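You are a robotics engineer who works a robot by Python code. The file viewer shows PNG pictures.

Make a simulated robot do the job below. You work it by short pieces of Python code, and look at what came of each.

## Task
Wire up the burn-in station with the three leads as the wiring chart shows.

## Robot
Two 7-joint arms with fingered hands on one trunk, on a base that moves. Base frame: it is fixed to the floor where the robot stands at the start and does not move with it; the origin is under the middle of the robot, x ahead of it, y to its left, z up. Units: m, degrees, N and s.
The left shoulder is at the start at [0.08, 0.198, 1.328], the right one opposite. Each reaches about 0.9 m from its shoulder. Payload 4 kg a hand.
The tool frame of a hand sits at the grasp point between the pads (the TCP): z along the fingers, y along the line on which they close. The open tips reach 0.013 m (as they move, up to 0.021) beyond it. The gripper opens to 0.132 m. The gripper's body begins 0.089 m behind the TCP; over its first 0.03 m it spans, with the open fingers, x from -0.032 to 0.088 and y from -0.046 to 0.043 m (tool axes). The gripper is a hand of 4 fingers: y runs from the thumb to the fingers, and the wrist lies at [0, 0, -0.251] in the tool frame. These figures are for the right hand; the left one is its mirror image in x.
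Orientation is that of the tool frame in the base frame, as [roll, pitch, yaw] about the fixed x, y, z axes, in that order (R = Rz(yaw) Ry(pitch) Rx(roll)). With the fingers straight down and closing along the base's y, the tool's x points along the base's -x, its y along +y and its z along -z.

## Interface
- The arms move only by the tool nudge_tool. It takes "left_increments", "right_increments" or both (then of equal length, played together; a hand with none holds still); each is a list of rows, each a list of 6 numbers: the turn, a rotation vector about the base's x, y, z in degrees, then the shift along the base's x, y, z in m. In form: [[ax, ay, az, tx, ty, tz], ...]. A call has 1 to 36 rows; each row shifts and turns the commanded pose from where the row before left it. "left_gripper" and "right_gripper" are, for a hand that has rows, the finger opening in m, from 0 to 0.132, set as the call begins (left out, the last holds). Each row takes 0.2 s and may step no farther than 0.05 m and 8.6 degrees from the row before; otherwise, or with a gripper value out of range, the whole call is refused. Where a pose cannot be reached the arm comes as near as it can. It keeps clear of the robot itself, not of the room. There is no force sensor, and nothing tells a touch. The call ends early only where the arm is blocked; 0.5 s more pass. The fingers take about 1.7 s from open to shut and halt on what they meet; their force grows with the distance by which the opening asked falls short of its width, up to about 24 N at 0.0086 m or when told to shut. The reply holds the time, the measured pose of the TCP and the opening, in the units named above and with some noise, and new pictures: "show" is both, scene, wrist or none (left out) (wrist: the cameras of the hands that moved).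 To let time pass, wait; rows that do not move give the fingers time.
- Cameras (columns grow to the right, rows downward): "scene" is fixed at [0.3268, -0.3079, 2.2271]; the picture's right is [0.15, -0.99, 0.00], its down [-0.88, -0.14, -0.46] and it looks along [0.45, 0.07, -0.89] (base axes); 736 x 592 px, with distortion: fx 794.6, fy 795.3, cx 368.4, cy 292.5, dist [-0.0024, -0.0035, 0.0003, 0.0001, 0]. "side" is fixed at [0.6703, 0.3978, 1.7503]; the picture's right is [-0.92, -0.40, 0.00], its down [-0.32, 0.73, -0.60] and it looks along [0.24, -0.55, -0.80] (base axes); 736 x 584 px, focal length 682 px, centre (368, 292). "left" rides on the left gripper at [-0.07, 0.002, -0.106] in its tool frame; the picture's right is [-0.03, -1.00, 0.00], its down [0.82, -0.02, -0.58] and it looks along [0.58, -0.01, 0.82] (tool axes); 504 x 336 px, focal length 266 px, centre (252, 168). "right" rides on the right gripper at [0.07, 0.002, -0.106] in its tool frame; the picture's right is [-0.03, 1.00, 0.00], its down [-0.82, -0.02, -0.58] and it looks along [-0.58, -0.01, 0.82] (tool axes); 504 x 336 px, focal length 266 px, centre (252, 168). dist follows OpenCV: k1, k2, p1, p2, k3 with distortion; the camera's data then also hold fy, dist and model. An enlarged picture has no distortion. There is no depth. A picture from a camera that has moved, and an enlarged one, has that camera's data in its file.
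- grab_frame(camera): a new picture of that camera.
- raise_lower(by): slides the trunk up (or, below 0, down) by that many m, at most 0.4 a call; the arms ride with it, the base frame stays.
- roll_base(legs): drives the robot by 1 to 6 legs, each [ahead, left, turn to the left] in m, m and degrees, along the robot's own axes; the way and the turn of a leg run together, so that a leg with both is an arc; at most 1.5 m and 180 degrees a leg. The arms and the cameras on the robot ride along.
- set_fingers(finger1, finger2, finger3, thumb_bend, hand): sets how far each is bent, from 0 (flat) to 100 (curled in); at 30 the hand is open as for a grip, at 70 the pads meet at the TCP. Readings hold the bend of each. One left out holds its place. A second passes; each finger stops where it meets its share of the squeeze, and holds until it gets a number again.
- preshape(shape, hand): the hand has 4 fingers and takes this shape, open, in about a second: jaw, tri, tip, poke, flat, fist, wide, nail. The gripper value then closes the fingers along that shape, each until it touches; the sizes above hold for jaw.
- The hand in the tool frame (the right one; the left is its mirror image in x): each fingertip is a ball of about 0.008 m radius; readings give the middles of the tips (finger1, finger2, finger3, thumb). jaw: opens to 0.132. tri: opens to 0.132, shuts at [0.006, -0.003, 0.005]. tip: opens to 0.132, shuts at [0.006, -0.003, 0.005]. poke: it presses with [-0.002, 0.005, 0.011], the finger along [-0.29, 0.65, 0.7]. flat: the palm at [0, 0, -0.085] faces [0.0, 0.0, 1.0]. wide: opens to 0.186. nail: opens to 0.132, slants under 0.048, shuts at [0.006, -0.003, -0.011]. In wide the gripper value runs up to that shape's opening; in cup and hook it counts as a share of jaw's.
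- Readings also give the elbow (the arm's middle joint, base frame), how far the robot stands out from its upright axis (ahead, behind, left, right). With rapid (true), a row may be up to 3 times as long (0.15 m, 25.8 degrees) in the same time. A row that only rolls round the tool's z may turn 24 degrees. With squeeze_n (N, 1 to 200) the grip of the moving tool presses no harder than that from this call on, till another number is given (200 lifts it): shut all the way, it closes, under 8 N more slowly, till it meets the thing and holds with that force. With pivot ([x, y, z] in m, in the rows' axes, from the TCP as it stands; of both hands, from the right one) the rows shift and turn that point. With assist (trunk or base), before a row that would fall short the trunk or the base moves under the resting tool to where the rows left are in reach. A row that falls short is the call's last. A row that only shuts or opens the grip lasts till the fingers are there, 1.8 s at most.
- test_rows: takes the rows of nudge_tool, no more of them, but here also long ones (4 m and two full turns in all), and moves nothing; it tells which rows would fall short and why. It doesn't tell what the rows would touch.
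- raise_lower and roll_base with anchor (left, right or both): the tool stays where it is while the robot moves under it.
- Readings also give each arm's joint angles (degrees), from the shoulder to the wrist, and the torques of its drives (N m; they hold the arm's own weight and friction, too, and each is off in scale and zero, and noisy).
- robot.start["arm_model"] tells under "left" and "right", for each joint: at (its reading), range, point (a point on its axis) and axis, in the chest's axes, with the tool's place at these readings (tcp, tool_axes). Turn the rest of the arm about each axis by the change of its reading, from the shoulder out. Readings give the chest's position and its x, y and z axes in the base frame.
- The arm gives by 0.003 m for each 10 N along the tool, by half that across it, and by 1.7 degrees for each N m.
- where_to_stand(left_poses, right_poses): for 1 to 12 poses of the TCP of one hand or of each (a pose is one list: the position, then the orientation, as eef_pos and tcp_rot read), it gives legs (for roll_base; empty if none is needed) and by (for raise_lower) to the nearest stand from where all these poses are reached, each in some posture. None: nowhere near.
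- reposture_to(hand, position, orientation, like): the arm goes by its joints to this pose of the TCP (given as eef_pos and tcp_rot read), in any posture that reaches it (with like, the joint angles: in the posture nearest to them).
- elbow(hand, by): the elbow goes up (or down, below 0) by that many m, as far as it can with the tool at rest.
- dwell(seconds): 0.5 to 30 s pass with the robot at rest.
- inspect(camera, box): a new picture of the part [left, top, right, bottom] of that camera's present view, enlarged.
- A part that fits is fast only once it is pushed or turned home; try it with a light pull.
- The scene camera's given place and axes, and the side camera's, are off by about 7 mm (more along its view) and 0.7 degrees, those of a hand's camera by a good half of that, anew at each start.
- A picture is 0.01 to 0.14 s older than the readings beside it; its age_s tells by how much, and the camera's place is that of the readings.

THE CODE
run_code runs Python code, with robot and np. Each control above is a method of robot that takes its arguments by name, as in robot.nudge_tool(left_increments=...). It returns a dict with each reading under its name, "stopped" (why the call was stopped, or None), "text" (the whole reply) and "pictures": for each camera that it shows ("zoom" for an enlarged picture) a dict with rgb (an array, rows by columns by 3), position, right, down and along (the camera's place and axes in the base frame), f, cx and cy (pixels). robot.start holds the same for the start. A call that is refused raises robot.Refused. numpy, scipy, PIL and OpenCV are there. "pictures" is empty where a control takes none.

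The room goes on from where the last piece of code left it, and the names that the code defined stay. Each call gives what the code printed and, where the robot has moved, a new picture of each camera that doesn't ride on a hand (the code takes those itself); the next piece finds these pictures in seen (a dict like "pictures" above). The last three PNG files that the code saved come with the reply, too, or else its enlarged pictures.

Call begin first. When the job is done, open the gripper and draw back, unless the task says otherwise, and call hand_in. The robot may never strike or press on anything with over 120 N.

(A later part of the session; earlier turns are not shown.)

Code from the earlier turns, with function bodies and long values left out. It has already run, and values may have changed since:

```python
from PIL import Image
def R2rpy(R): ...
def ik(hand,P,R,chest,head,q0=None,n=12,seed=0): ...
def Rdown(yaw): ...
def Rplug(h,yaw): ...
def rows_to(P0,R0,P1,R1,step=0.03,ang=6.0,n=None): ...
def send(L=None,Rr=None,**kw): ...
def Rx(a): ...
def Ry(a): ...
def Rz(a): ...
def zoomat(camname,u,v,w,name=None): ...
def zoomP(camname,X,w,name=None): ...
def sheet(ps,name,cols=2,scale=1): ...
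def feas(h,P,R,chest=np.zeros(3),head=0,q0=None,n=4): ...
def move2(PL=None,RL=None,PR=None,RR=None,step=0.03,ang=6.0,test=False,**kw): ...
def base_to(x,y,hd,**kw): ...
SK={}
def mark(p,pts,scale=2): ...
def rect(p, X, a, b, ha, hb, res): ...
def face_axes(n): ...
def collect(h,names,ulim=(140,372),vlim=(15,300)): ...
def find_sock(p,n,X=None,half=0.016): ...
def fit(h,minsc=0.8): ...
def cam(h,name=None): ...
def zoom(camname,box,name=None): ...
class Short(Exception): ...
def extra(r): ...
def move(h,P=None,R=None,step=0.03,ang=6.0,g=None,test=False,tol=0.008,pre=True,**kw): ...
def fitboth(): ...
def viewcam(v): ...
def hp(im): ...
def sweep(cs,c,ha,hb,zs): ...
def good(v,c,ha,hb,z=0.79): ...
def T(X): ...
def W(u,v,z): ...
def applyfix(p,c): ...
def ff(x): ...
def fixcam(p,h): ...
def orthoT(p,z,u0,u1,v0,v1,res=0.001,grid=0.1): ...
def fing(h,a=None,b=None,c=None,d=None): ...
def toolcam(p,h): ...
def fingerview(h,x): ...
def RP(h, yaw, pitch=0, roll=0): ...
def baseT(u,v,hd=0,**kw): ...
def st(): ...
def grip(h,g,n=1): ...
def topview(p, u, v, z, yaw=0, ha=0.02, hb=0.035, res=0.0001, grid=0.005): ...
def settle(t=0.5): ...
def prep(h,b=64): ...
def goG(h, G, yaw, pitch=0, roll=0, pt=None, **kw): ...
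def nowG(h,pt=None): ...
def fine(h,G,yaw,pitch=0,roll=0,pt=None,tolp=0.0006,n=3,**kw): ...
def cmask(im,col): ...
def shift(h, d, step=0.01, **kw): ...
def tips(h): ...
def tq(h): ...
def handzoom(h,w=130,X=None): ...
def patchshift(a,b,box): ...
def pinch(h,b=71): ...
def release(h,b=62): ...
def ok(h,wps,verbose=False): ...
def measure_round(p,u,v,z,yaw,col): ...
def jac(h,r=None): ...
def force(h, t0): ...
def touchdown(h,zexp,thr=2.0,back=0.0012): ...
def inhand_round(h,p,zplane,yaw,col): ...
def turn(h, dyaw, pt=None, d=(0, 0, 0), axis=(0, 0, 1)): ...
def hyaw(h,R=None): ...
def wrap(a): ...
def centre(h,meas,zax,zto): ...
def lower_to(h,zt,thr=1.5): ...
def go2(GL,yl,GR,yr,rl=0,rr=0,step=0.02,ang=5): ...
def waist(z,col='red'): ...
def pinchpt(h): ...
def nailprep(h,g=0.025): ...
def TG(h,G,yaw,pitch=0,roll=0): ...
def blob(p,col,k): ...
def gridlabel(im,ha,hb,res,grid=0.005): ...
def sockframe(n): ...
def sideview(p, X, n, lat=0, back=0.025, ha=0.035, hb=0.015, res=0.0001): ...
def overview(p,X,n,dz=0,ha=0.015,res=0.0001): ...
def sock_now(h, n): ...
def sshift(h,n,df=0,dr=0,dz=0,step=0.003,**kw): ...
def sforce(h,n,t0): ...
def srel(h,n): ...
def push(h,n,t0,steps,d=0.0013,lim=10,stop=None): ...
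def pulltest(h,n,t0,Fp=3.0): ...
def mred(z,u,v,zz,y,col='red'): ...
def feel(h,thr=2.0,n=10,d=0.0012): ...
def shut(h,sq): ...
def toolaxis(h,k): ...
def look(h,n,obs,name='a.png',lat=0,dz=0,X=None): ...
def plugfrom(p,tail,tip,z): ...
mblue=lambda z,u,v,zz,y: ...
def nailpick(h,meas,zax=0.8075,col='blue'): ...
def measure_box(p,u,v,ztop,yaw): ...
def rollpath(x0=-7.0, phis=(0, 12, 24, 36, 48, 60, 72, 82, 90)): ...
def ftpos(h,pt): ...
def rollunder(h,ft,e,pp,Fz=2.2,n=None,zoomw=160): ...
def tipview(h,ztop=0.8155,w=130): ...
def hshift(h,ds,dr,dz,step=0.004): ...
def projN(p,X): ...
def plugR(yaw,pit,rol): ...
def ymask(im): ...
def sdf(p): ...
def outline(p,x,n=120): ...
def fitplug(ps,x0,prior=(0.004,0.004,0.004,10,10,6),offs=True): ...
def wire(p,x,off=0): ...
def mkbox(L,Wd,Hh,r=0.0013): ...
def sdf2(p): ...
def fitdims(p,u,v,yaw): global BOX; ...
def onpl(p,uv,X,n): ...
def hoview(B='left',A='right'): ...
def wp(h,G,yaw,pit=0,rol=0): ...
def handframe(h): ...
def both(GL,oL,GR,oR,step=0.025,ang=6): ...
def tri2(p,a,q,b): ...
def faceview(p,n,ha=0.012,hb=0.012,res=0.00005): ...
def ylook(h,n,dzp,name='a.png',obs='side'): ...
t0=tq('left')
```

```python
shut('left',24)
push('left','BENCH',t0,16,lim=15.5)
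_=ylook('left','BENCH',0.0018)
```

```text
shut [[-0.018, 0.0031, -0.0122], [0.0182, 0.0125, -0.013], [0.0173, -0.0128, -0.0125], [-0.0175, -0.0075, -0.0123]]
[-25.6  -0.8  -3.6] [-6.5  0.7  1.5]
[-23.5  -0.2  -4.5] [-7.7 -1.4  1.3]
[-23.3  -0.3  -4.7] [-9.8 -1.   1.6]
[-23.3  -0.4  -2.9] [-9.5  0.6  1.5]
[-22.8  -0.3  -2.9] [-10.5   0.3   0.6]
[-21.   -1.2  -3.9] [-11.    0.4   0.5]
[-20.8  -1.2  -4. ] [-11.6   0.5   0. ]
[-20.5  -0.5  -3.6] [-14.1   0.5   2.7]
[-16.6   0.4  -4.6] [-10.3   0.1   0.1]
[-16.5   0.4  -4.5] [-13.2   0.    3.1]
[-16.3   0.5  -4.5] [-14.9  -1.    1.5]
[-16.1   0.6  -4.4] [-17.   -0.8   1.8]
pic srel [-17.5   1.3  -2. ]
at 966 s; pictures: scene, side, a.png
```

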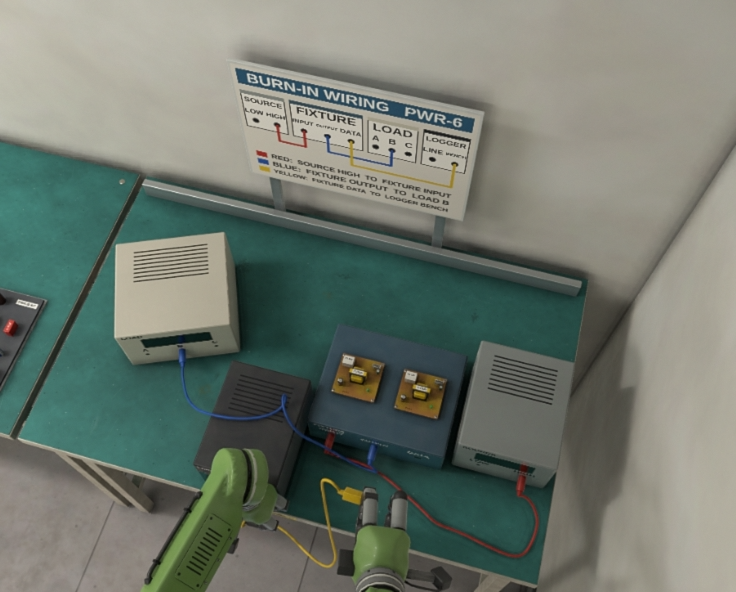

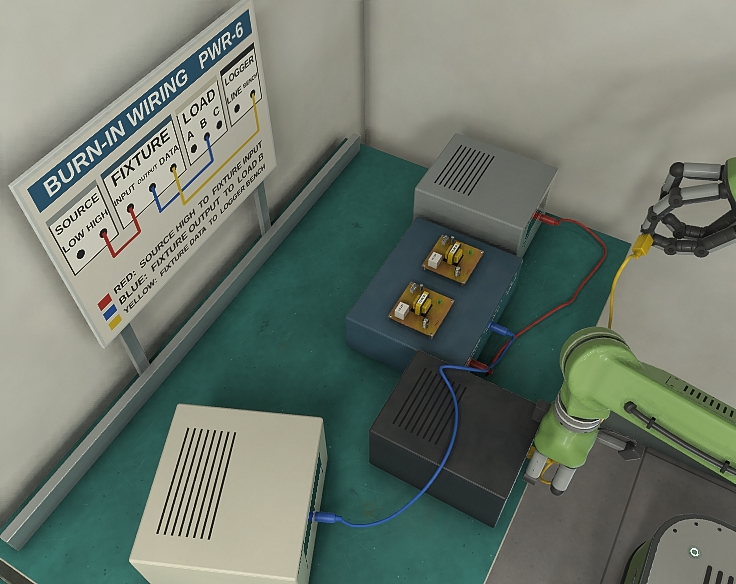

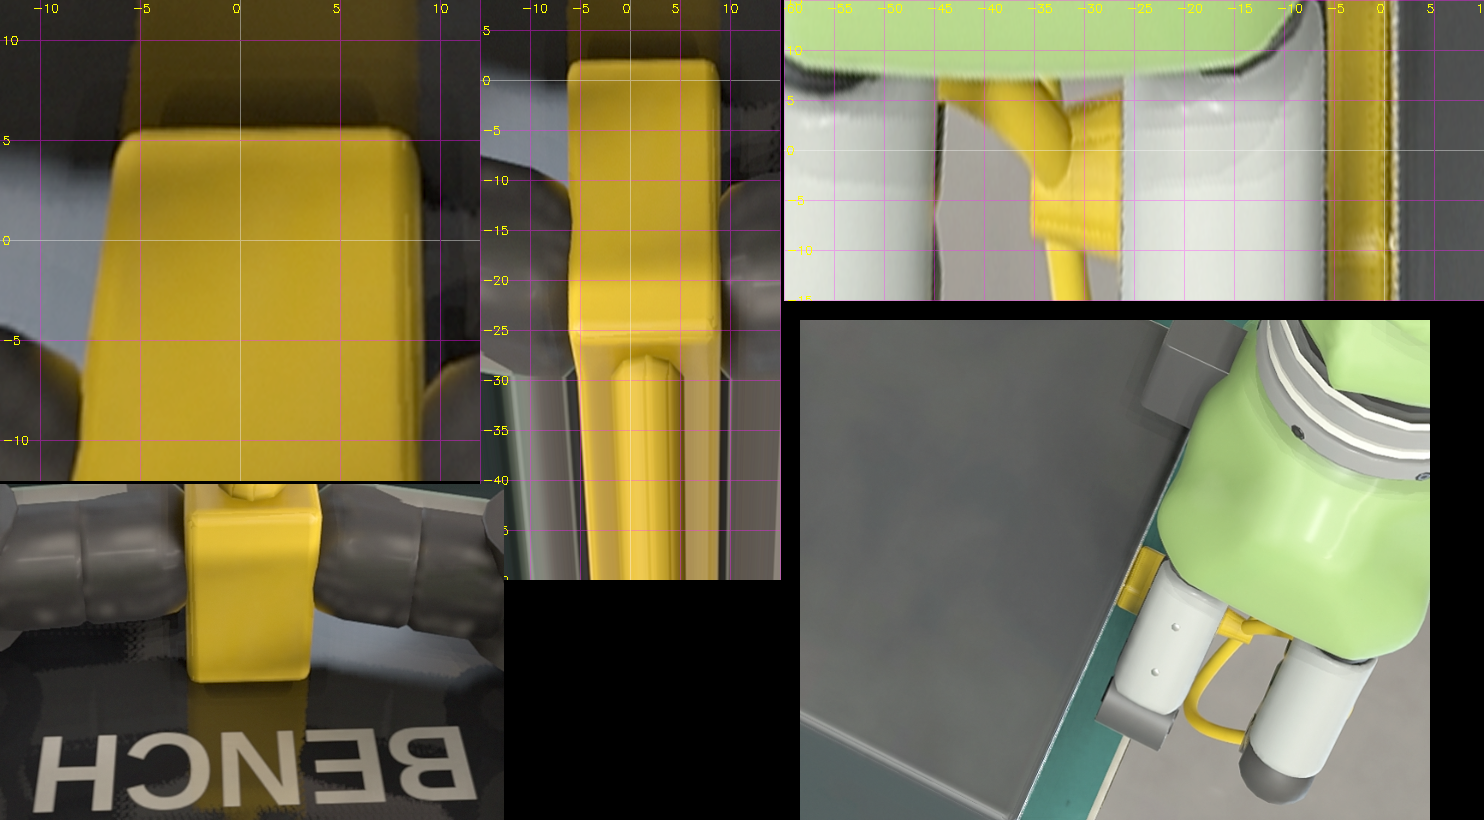

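```python
sshift('left','BENCH',-0.005);print(srel('left','BENCH'),sforce('left','BENCH',t0))
pulltest('left','BENCH',t0)
zs=zoomP('side',SK['BENCH']-W(0.015,0,0),122);A=sideview(zs,SK['BENCH'],'BENCH')
push('left','BENCH',t0,8,lim=4)
sshift('left','BENCH',-0.002);print(sforce('left','BENCH',t0))
grip('left',0.04);settle(1.2)
Image.fromarray(A).save('b.png')
sheet([cam('left'),handzoom('left',200),handzoom('right',140)],'a.png',3)
```

```text
[-15.9  -0.1  -4.4] [-6.8 -0.9  1.8]
pull [-16.1  -0.2  -4.3] [-4.1  0.5 -0.6]
pull [-16.2  -0.2  -4. ] [-2.8 -0.1 -1.3]
pull [-15.4  -0.7  -2.3] [-1.  -0.5 -1.9]
pull [-15.6  -0.7  -2.2] [ 1.8 -1.1 -2.9]
pull [-15.9  -0.8  -1.7] [ 4.2  0.3 -3.1]
[-15.8  -0.8  -1.9] [1.1 0.1 0.8]
[-15.7  -0.7  -2.4] [-0.3 -1.2  2.3]
[-16.4  -0.5  -3.4] [-2.1 -0.4  2.1]
[-16.2  -0.7  -3.3] [-3.3 -0.   1.3]
[-16.   -0.7  -3.6] [-5.7  0.4  1.2]
[-4.6  0.2  0.3]
at 974 s; pictures: scene, side, b.png, a.png
```

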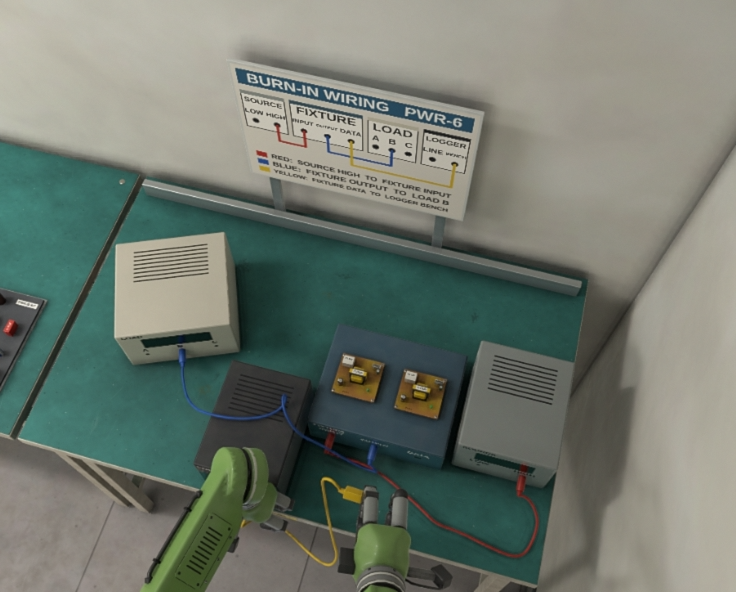

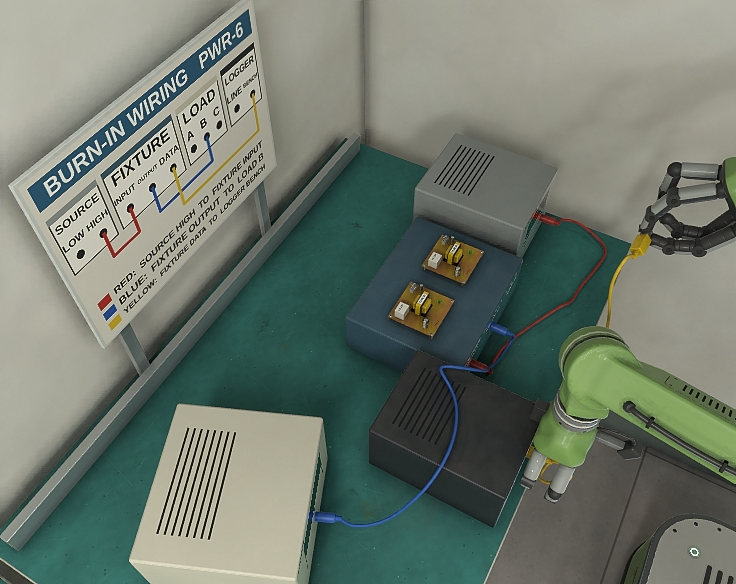

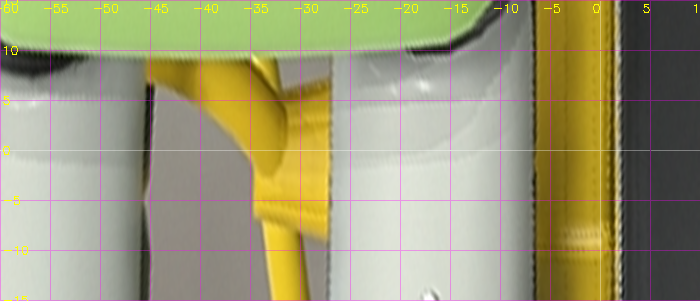

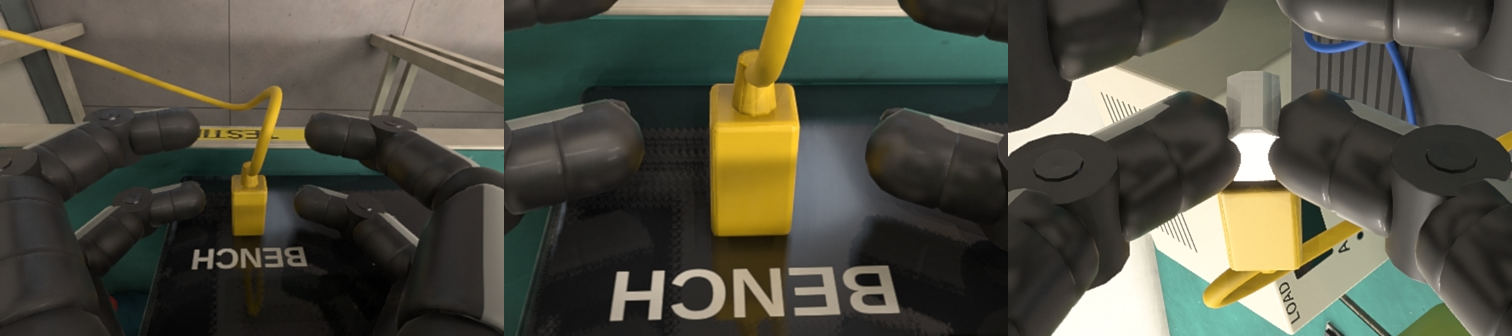

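```python
sshift('left','BENCH',-0.003,0,0.03,step=0.006);a=cam('left')
shift('left',[0,0,0.04],0.01);b=cam('left')
goG('left',[0.61,0.09,1.0],0,step=0.03)
goG('left',[0.64,0.08,1.08],-90,step=0.03,ang=8)
grip('left',0.032);settle(0.8)
print(ok('right',[wp('right',[0.615,-0.14,1.06],90,12,-55),wp('right',[0.62,-0.105,1.05],90,12,-90)]))
st();sheet([a,b,cam('left')],'a.png',3)
```

```text
every row is in reach
left T [0.6415 0.0965 1.0676] yaw -90.1 pitch -0.1 roll -0.1 bend [65.0, 65.0, 65.0, 49.0] q [3, -1, 82, 27, 128, 137, -55] elb [0.34 0.08 1.27]
right T [ 0.5977 -0.2171  1.1222] yaw 90.0 pitch 11.6 roll -49.6 bend [73.0, 69.0, 69.0, 57.0] q [-13, -22, 28, 126, 152, 97, -21] elb [ 0.16 -0.33  1.1 ]
base T [ 0.0876 -0.1268] 0.3 chest z 1.4241 t 982.7
at 983 s; pictures: scene, side, a.png
```

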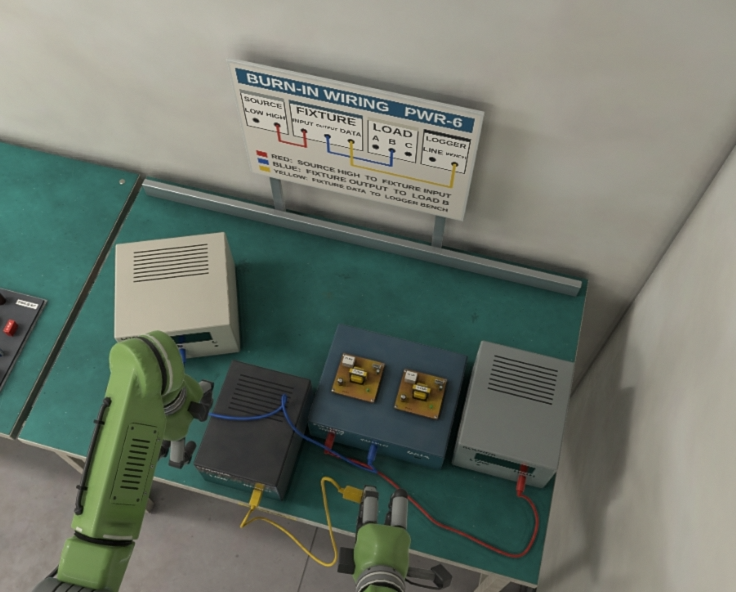

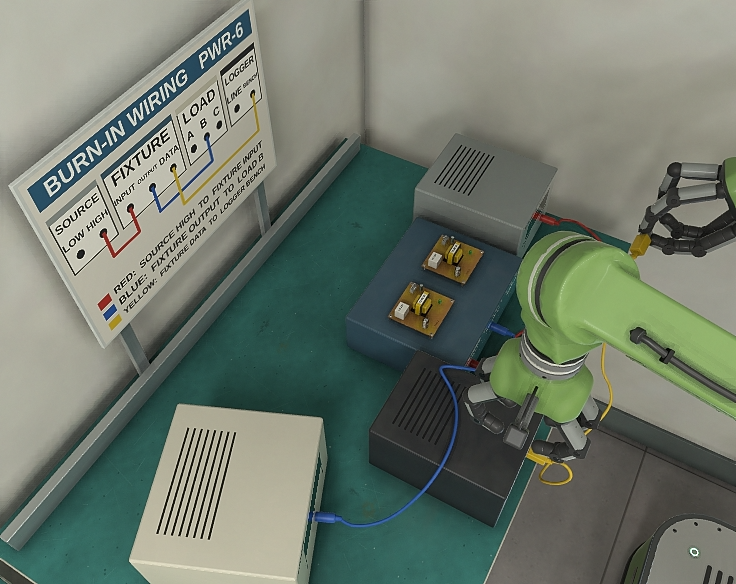

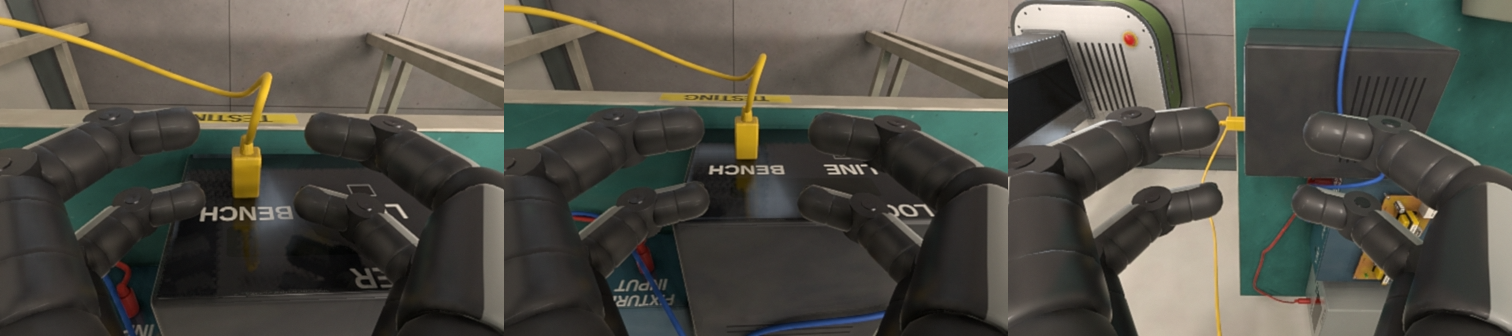

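```python
goG('right',[0.615,-0.14,1.06],90,12,-55,step=0.025,ang=6)
goG('right',[0.62,-0.105,1.05],90,12,-90,step=0.025,ang=6)
goG('left',[0.62,-0.06,1.10],-90,step=0.03);settle(0.8);st()
Hn=nowG('right');print(Hn,tips('right'))
zl=zoomP('left',W(*(Hn+[0,0.02,0])),140);zr=zoomP('right',W(*(Hn+[0,0.015,0])),140)
x,ims=fitplug([zl],[Hn[0]+0.001,Hn[1]+0.008,Hn[2],-96,0,0],prior=(0.004,0.004,0.0003,10,1.5,2))
sheet([zr,zl,ims[0],cam('left'),cam('right')],'a.png',3)
```

```text
left T [ 0.6201 -0.0438  1.088 ] yaw -90.1 pitch -0.1 roll -0.1 bend [65.0, 65.0, 65.0, 49.0] q [-14, -2, 83, 30, 123, 144, -43] elb [0.33 0.03 1.27]
right T [ 0.6183 -0.1237  1.0498] yaw -33.2 pitch 135.0 roll -89.9 bend [73.0, 70.0, 69.0, 57.0] q [-37, -13, -5, 107, 81, 29, 84] elb [ 0.13 -0.36  1.09]
base T [ 0.0876 -0.1268] 0.3 chest z 1.4241 t 988.4
[ 0.6195 -0.1051  1.0498] [[-0.0182, 0.0095, 0.0058], [-0.017, -0.0107, 0.0058]]
plug [ 0.6227 -0.0974  1.0527] yaw pitch roll [-96.4   7.2   1.1] offs []
at 988 s; pictures: scene, side, a.png
```

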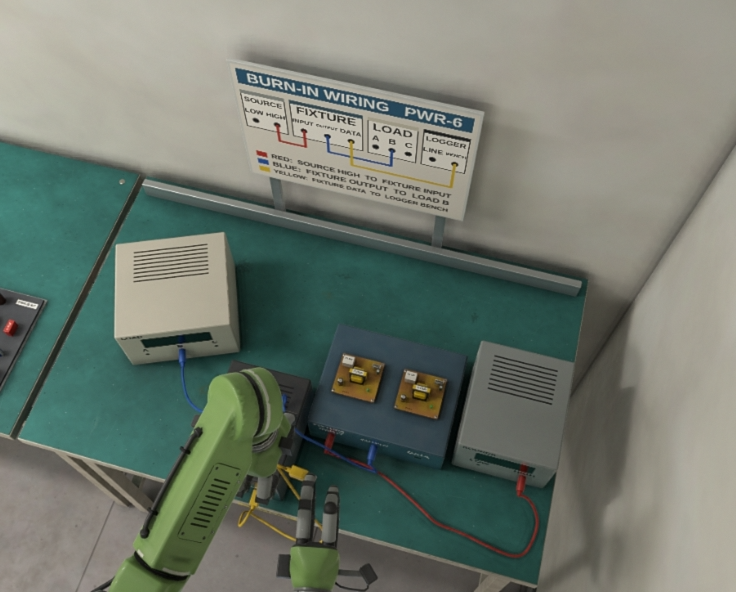

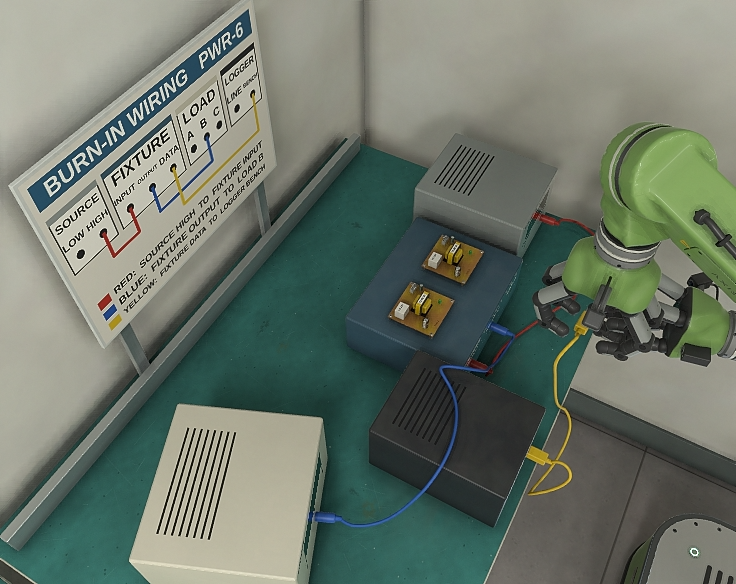

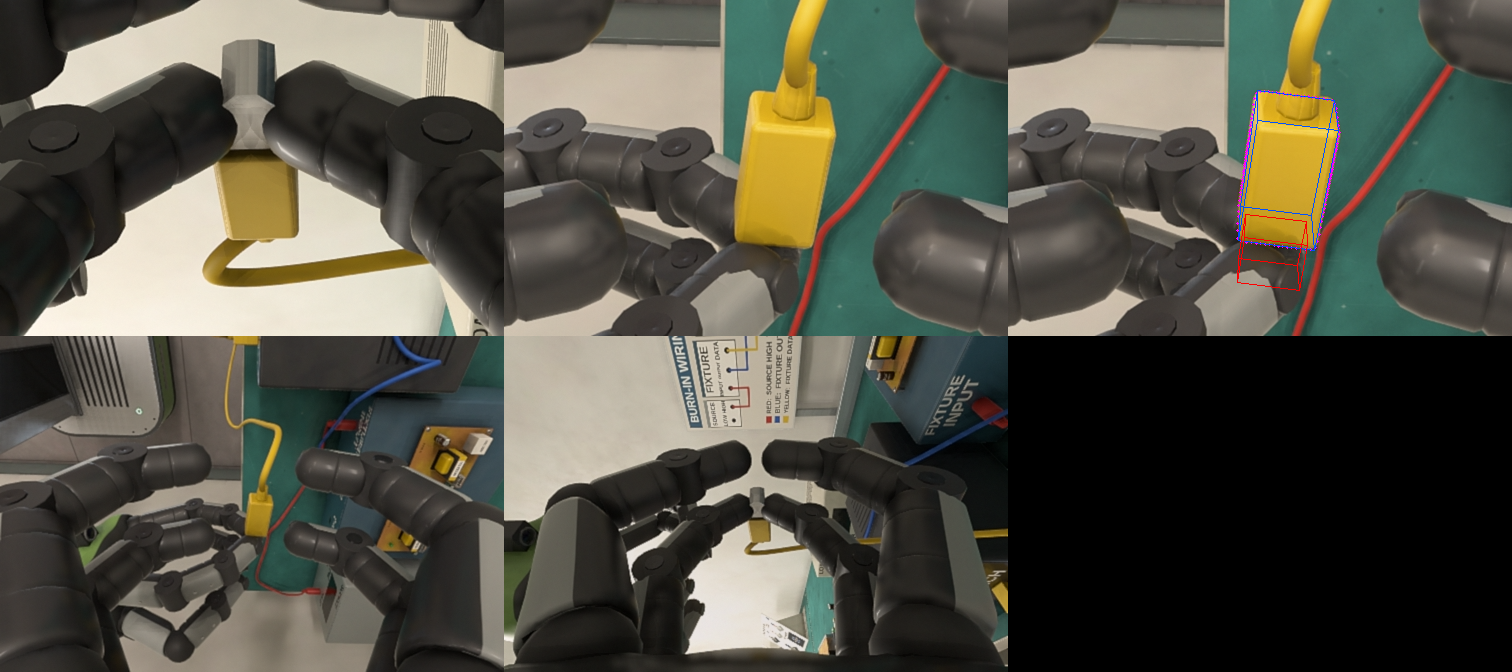

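```python
GT=np.array([0.6246,-0.0817,1.0495])
goG('left',GT+[0,0.004,0.018],-96,step=0.008)
goG('left',GT+[0,0.001,0.0],-96,step=0.004);settle(0.5)
zl,zr,V=hoview()
Image.fromarray(np.hstack([zl['rgb'],zr['rgb'],V[:336]])).save('a.png')
```

```text
GB [ 0.6241 -0.0813  1.0493] GA [ 0.6195 -0.1052  1.0497]
at 992 s; pictures: scene, side, a.png
```

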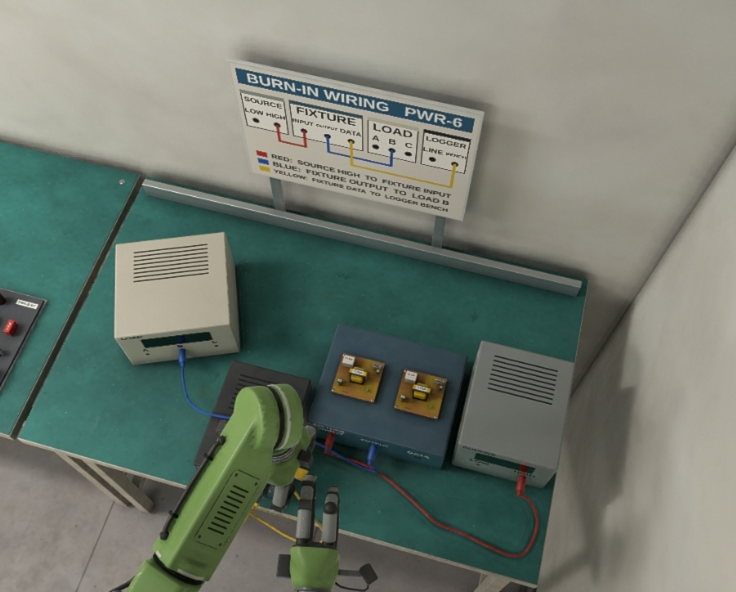

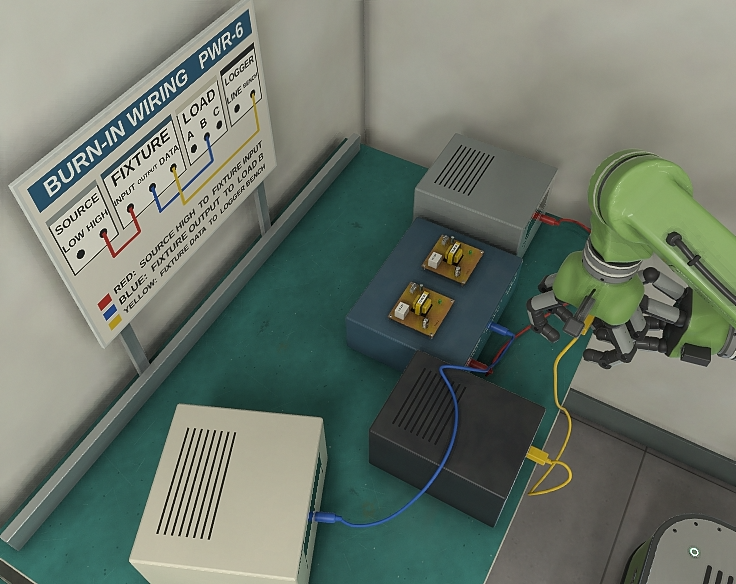

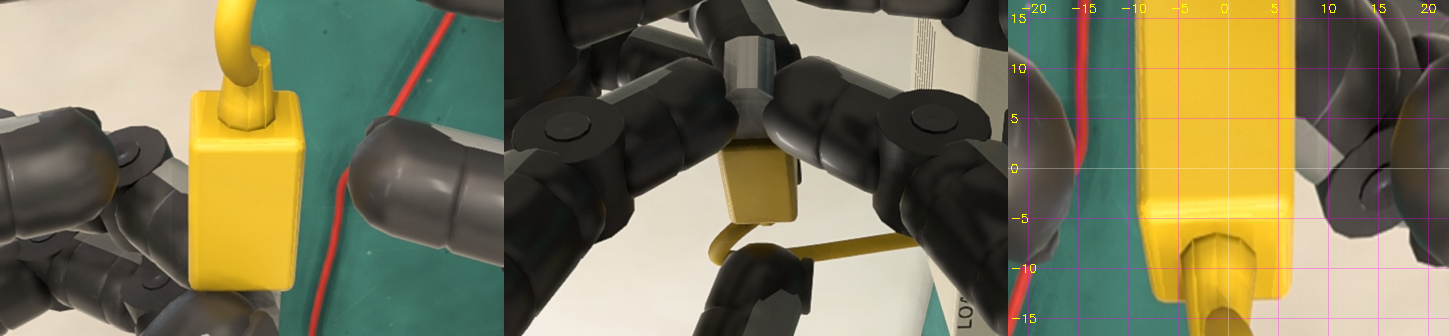

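```python
hshift('left',0.0,-0.0015,0.0);settle(0.5)
zl0,zr0,V=hoview()
shut('left',14)
zl,zr,V2=hoview()
Image.fromarray(np.vstack([np.hstack([zl0['rgb'],zr0['rgb'],V[:336]]),np.hstack([zl['rgb'],zr['rgb'],V2[:336]])])).save('a.png')
```

```text
GB [ 0.6241 -0.0814  1.0497] GA [ 0.6194 -0.1051  1.0498]
shut [[-0.0176, 0.0038, -0.0108], [0.0184, 0.0121, -0.0113], [0.0174, -0.0125, -0.0126], [-0.0191, -0.0074, -0.0104]]
GB [ 0.6242 -0.0814  1.0494] GA [ 0.6195 -0.1052  1.0499]
at 996 s; pictures: scene, side, a.png
```

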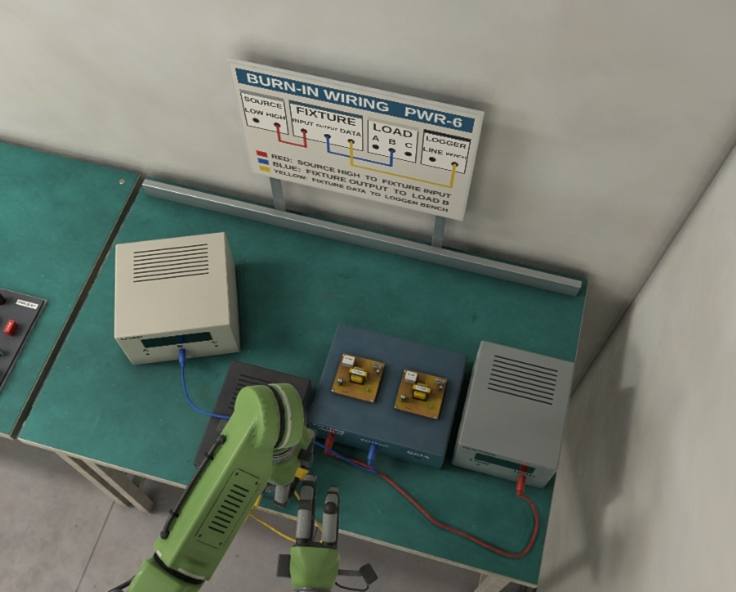

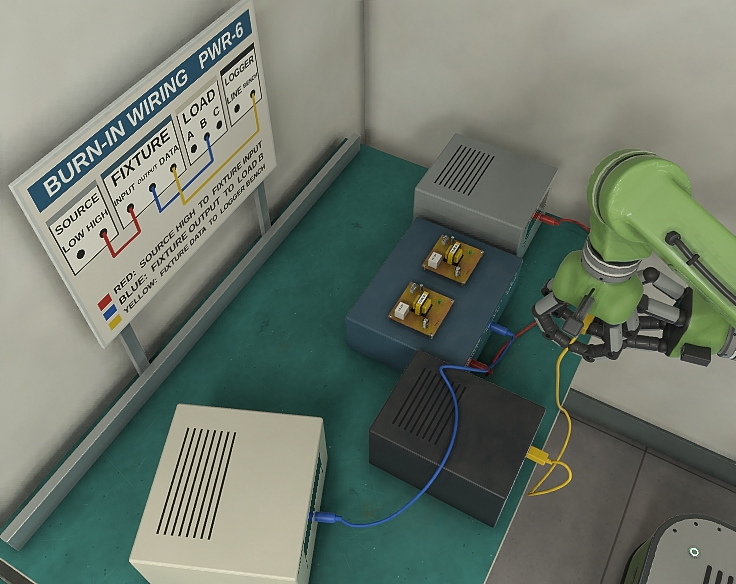

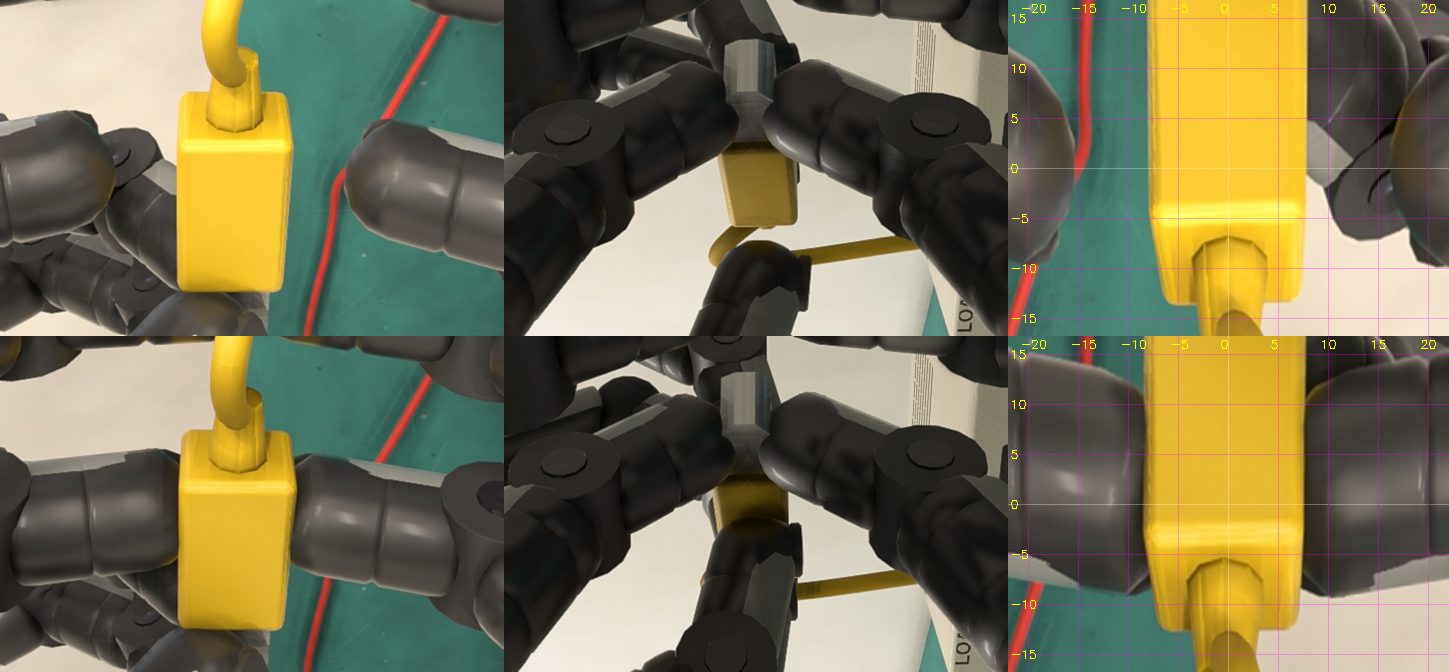

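```python
release('right',61)
shift('left',[0.002,0.02,0],0.006);shut('left',18)
shift('left',[0,0.07,0],0.02)
goG('right',[0.62,-0.125,1.05],90,12,-55,step=0.03,ang=6)
goG('right',[0.625,-0.18,1.0],90,15,-10,step=0.03,ang=7)
release('right',50)
G=nowG('left');y=hyaw('left')
for pit in (30,25,20):
    t=ok('right',[wp('right',[G[0]-0.011,G[1]-0.105,1.0],y+180,pit,0)]);print(pit,t)
    if 'every' in t:break
goG('right',[G[0]-0.011,G[1]-0.105,1.0],y+180,pit,0,step=0.02);settle(0.5)
f,rt,up=handframe('left');Gw=W(*nowG('left'))
zf=zoomP('right',Gw+f*0.02,84);zo=handzoom('left',150)
A=gridlabel(rect(zf,Gw+f*0.018,-rt,-up,0.015,0.015,0.00006),0.015,0.015,0.00006);st()
goG('left',[G[0],G[1]+0.01,1.045],-5,step=0.02,ang=6);settle(0.5)
f,rt,up=handframe('left');Gw=W(*nowG('left'))
zs=zoomP('right',Gw+f*0.012,84)
B=gridlabel(rect(zs,Gw,f,-up,0.04,0.015,0.00008),0.04,0.015,0.00008)
Image.fromarray(A).save('a.png');Image.fromarray(B).save('b.png');sheet([zo,handzoom('left',150)],'c.png',2);st()
```

```text
release right [73.0, 61.0, 61.0, 92.0] [[-0.0178, 0.0238, 0.0048], [-0.0181, -0.0227, 0.0046]]
shut [[-0.0176, 0.0038, -0.0108], [0.018, 0.0119, -0.0119], [0.0174, -0.0125, -0.0126], [-0.0191, -0.0074, -0.0104]]
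release right [73.0, 50.0, 50.0, 57.0] [[-0.0174, 0.0408, 0.0055], [-0.018, -0.0416, 0.0053]]
30 every row is in reach
left T [0.6303 0.0273 1.0394] yaw -95.8 pitch 0.1 roll -0.1 bend [77.0, 73.0, 73.0, 86.0] q [-5, -6, 80, 32, 130, 135, -51] elb [0.32 0.06 1.24]
right T [ 0.6146 -0.1118  0.9972] yaw 84.2 pitch 29.9 roll 0.3 bend [73.0, 50.0, 50.0, 57.0] q [-11, 9, 22, 83, 164, 128, -19] elb [ 0.31 -0.3   1.13]
base T [ 0.0876 -0.1268] 0.3 chest z 1.4193 t 1008.6
left T [0.6102 0.0186 1.0333] yaw -5.0 pitch -0.1 roll 0.2 bend [77.0, 73.0, 73.0, 86.0] q [-7, -6, 66, 53, 119, 149, 30] elb [0.31 0.05 1.2 ]
right T [ 0.6146 -0.1118  0.9972] yaw 84.2 pitch 29.9 roll 0.3 bend [73.0, 50.0, 50.0, 57.0] q [-11, 9, 22, 83, 164, 128, -19] elb [ 0.31 -0.3   1.13]
base T [ 0.0876 -0.1268] 0.3 chest z 1.4193 t 1012.6
at 1013 s; pictures: scene, side, a.png, b.png, c.png
```

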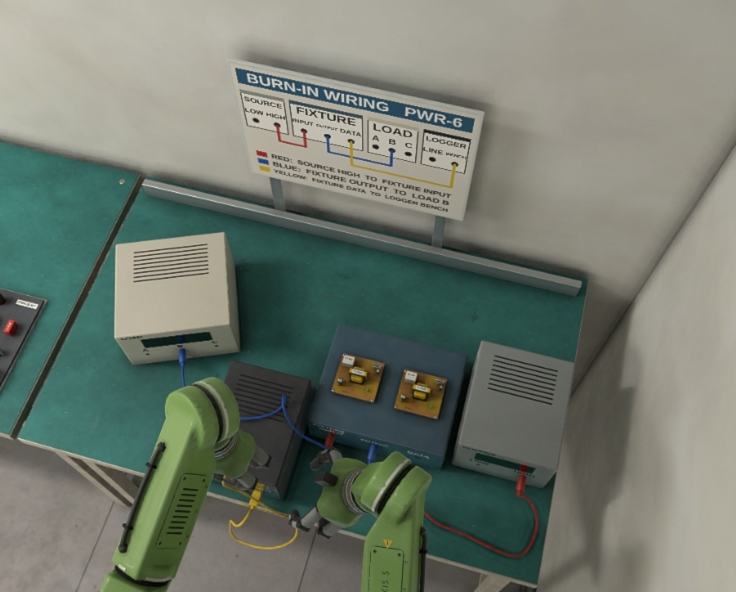

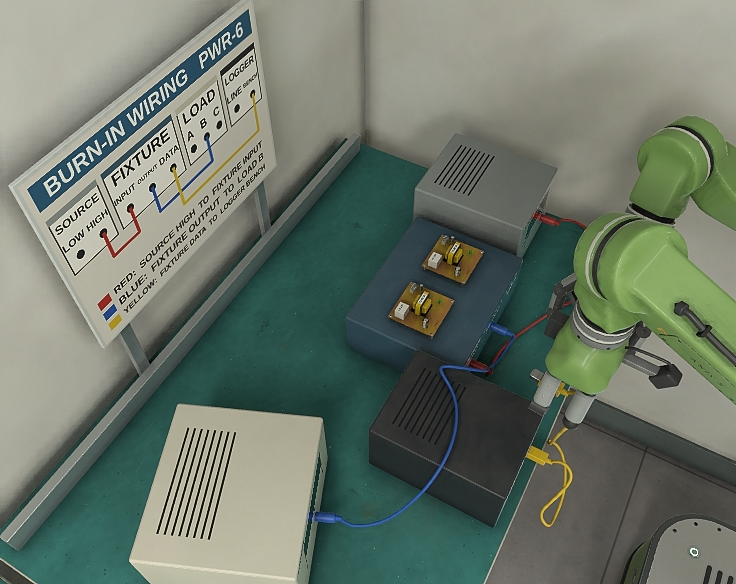

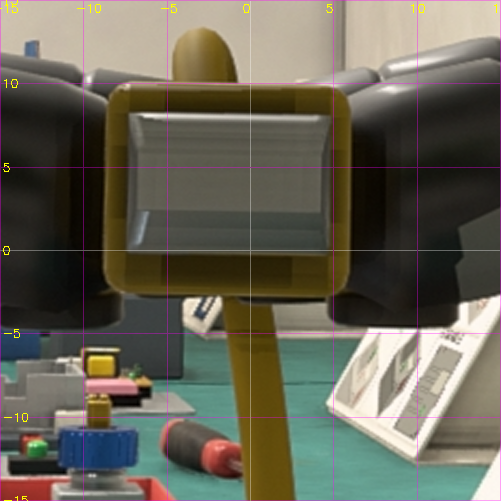

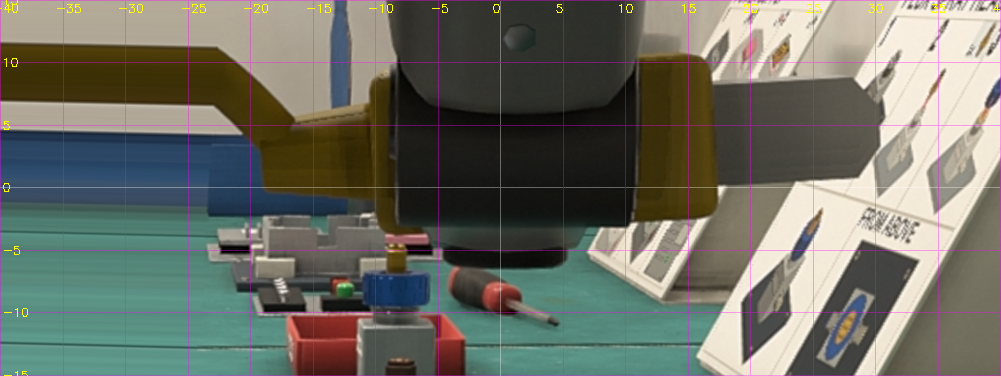

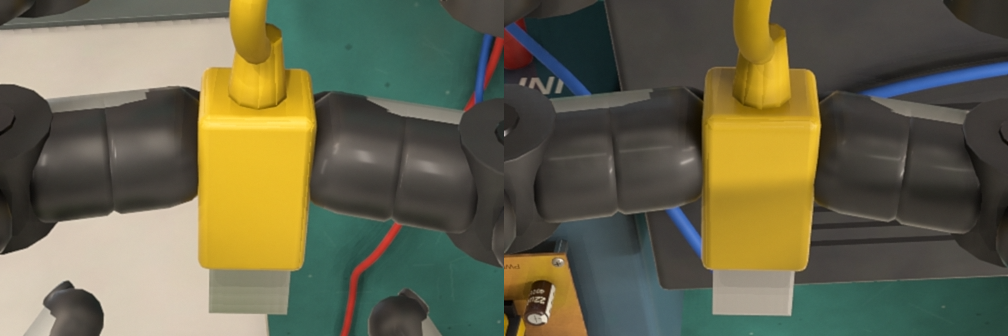

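```python
goG('right',[0.62,-0.25,1.06],70,5,0,step=0.03,ang=8)
goG('right',[0.655,-0.43,1.10],0,0,0,step=0.03,ang=8)
grip('right',0.03)
goG('left',[0.55,-0.15,0.99],0,-3,0,step=0.025)
baseT(0.24,-0.14,0);settle(0.8);st()
print(ok('left',[wp('left',[0.69,-0.25,0.92],0,-3),wp('left',[0.70,-0.25,0.843],0,-3),wp('left',[0.745,-0.25,0.843],0,-3)],True))
sheet([cam('left'),handzoom('left',150)],'a.png',2)
```

```text
base [0.2349, -0.1689, -5.7] []
left T [ 0.6928 -0.1625  0.9786] yaw 0.1 pitch -2.9 roll 0.1 bend [77.0, 73.0, 73.0, 86.0] q [-31, -4, 48, 65, 124, 144, 64] elb [ 0.44 -0.01  1.17]
right T [ 0.7969 -0.4456  1.1044] yaw 0.1 pitch -0.2 roll -0.1 bend [66.0, 66.0, 66.0, 51.0] q [13, 3, 75, 36, 116, 152, 13] elb [ 0.51 -0.38  1.27]
base T [ 0.2517 -0.1426] 0.5 chest z 1.4329 t 1024.8
every row is in reach
at 1025 s; pictures: scene, side, a.png
```

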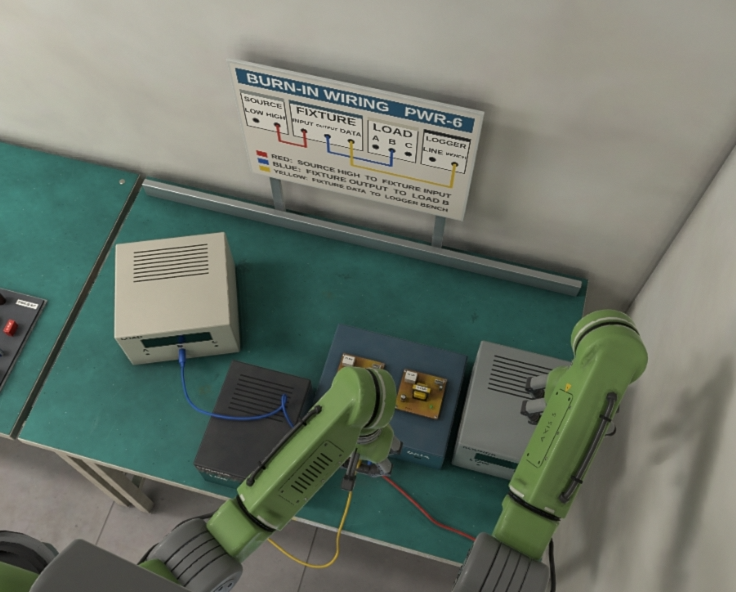

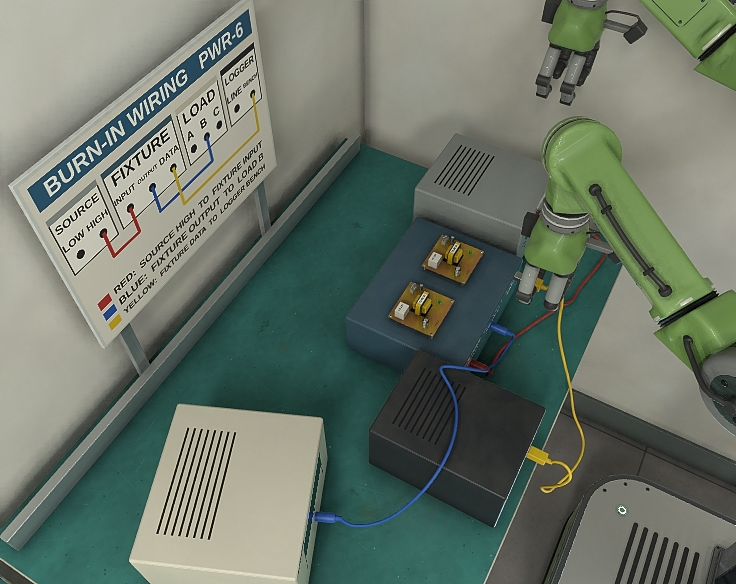

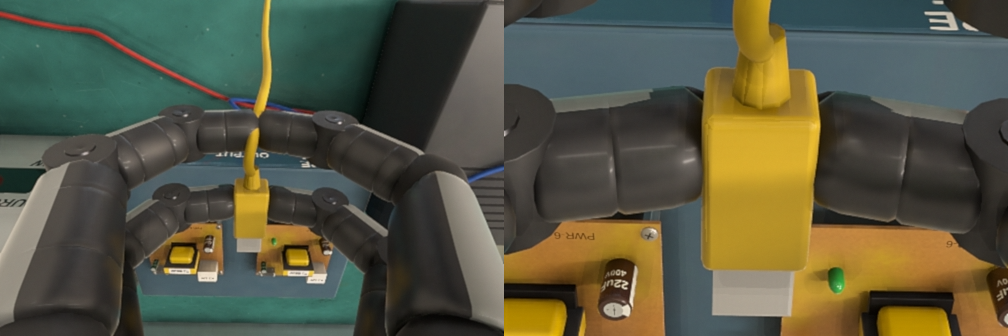

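```python
goG('left',[0.695,-0.2494,0.94],0,-3,0,step=0.025)
goG('left',[0.70,-0.2494,0.86],0,-3,0,step=0.02)
goG('left',[0.702,-0.2494,0.843],0,-3,0,step=0.006);settle(0.8);st();print(srel('left','DATA'))
_=ylook('left','DATA',0.003)
Image.fromarray(cam('left')['rgb']).save('b.png')
```

```text
left T [ 0.6817 -0.2488  0.8318] yaw 0.1 pitch -3.0 roll -0.3 bend [77.0, 73.0, 73.0, 86.0] q [-40, 16, 16, 55, 147, 108, 95] elb [ 0.46 -0.06  1.14]
right T [ 0.797  -0.4458  1.1044] yaw 0.1 pitch -0.2 roll -0.1 bend [66.0, 66.0, 66.0, 51.0] q [13, 4, 78, 34, 114, 154, 12] elb [ 0.51 -0.38  1.26]
base T [ 0.2517 -0.1426] 0.5 chest z 1.4198 t 1029.7
[-57.2  -0.6  -4.1]
pic srel [-58.3   0.6  -3.5]
at 1030 s; pictures: scene, side, a.png, b.png
```

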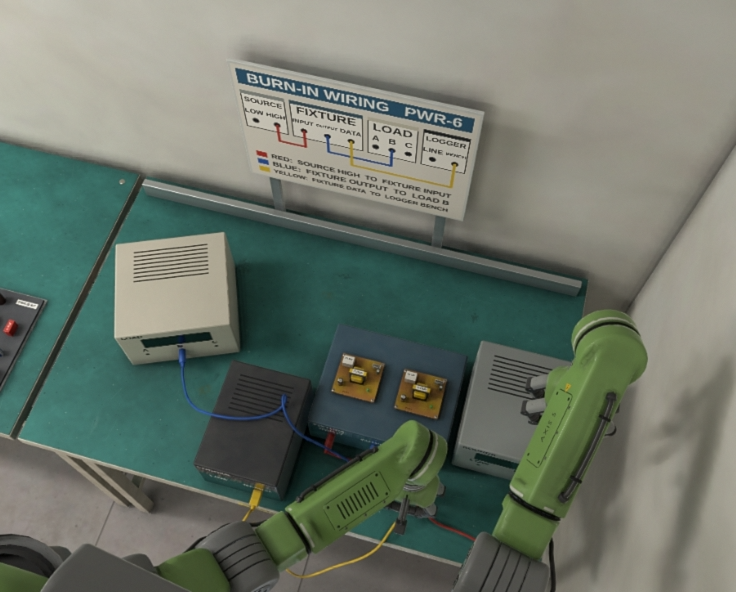

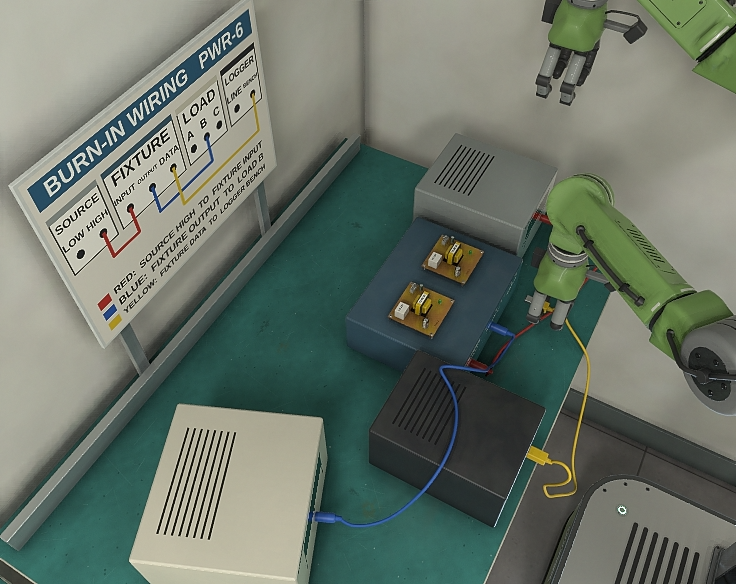

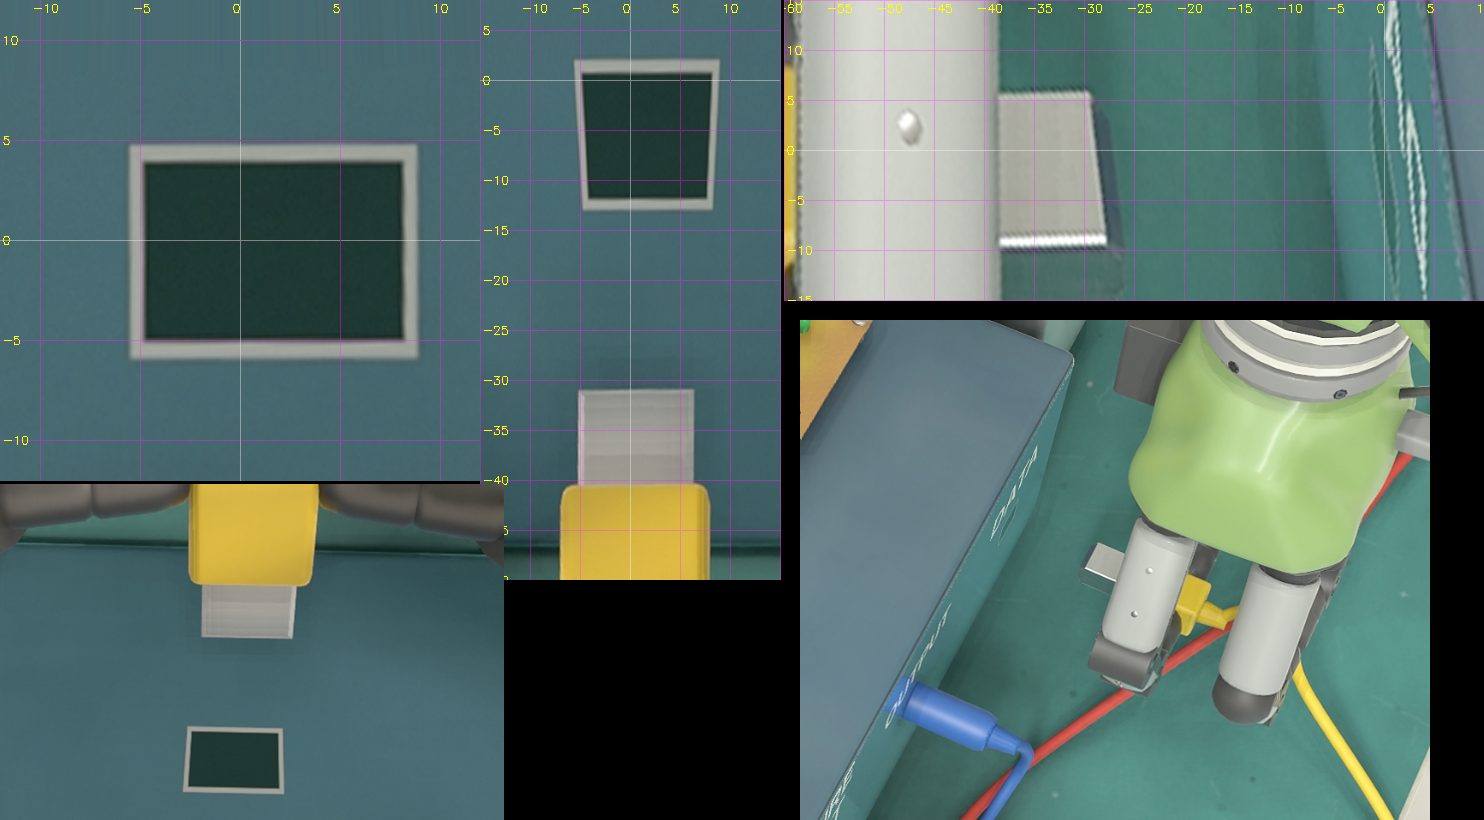

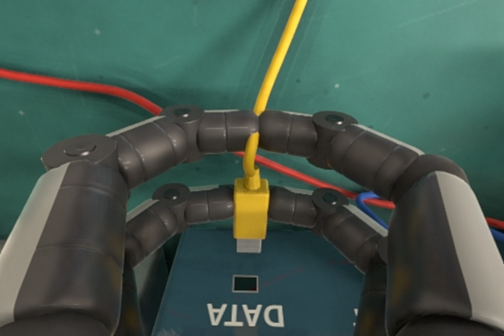

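```python
sshift('left','DATA',0.023,0.001,0.0,step=0.005);settle(0.6);print(srel('left','DATA'))
_=ylook('left','DATA',0.003)
```

```text
[-31.4  -0.7  -6. ]
pic srel [-33.9   1.3  -5.7]
at 1032 s; pictures: scene, side, a.png
```

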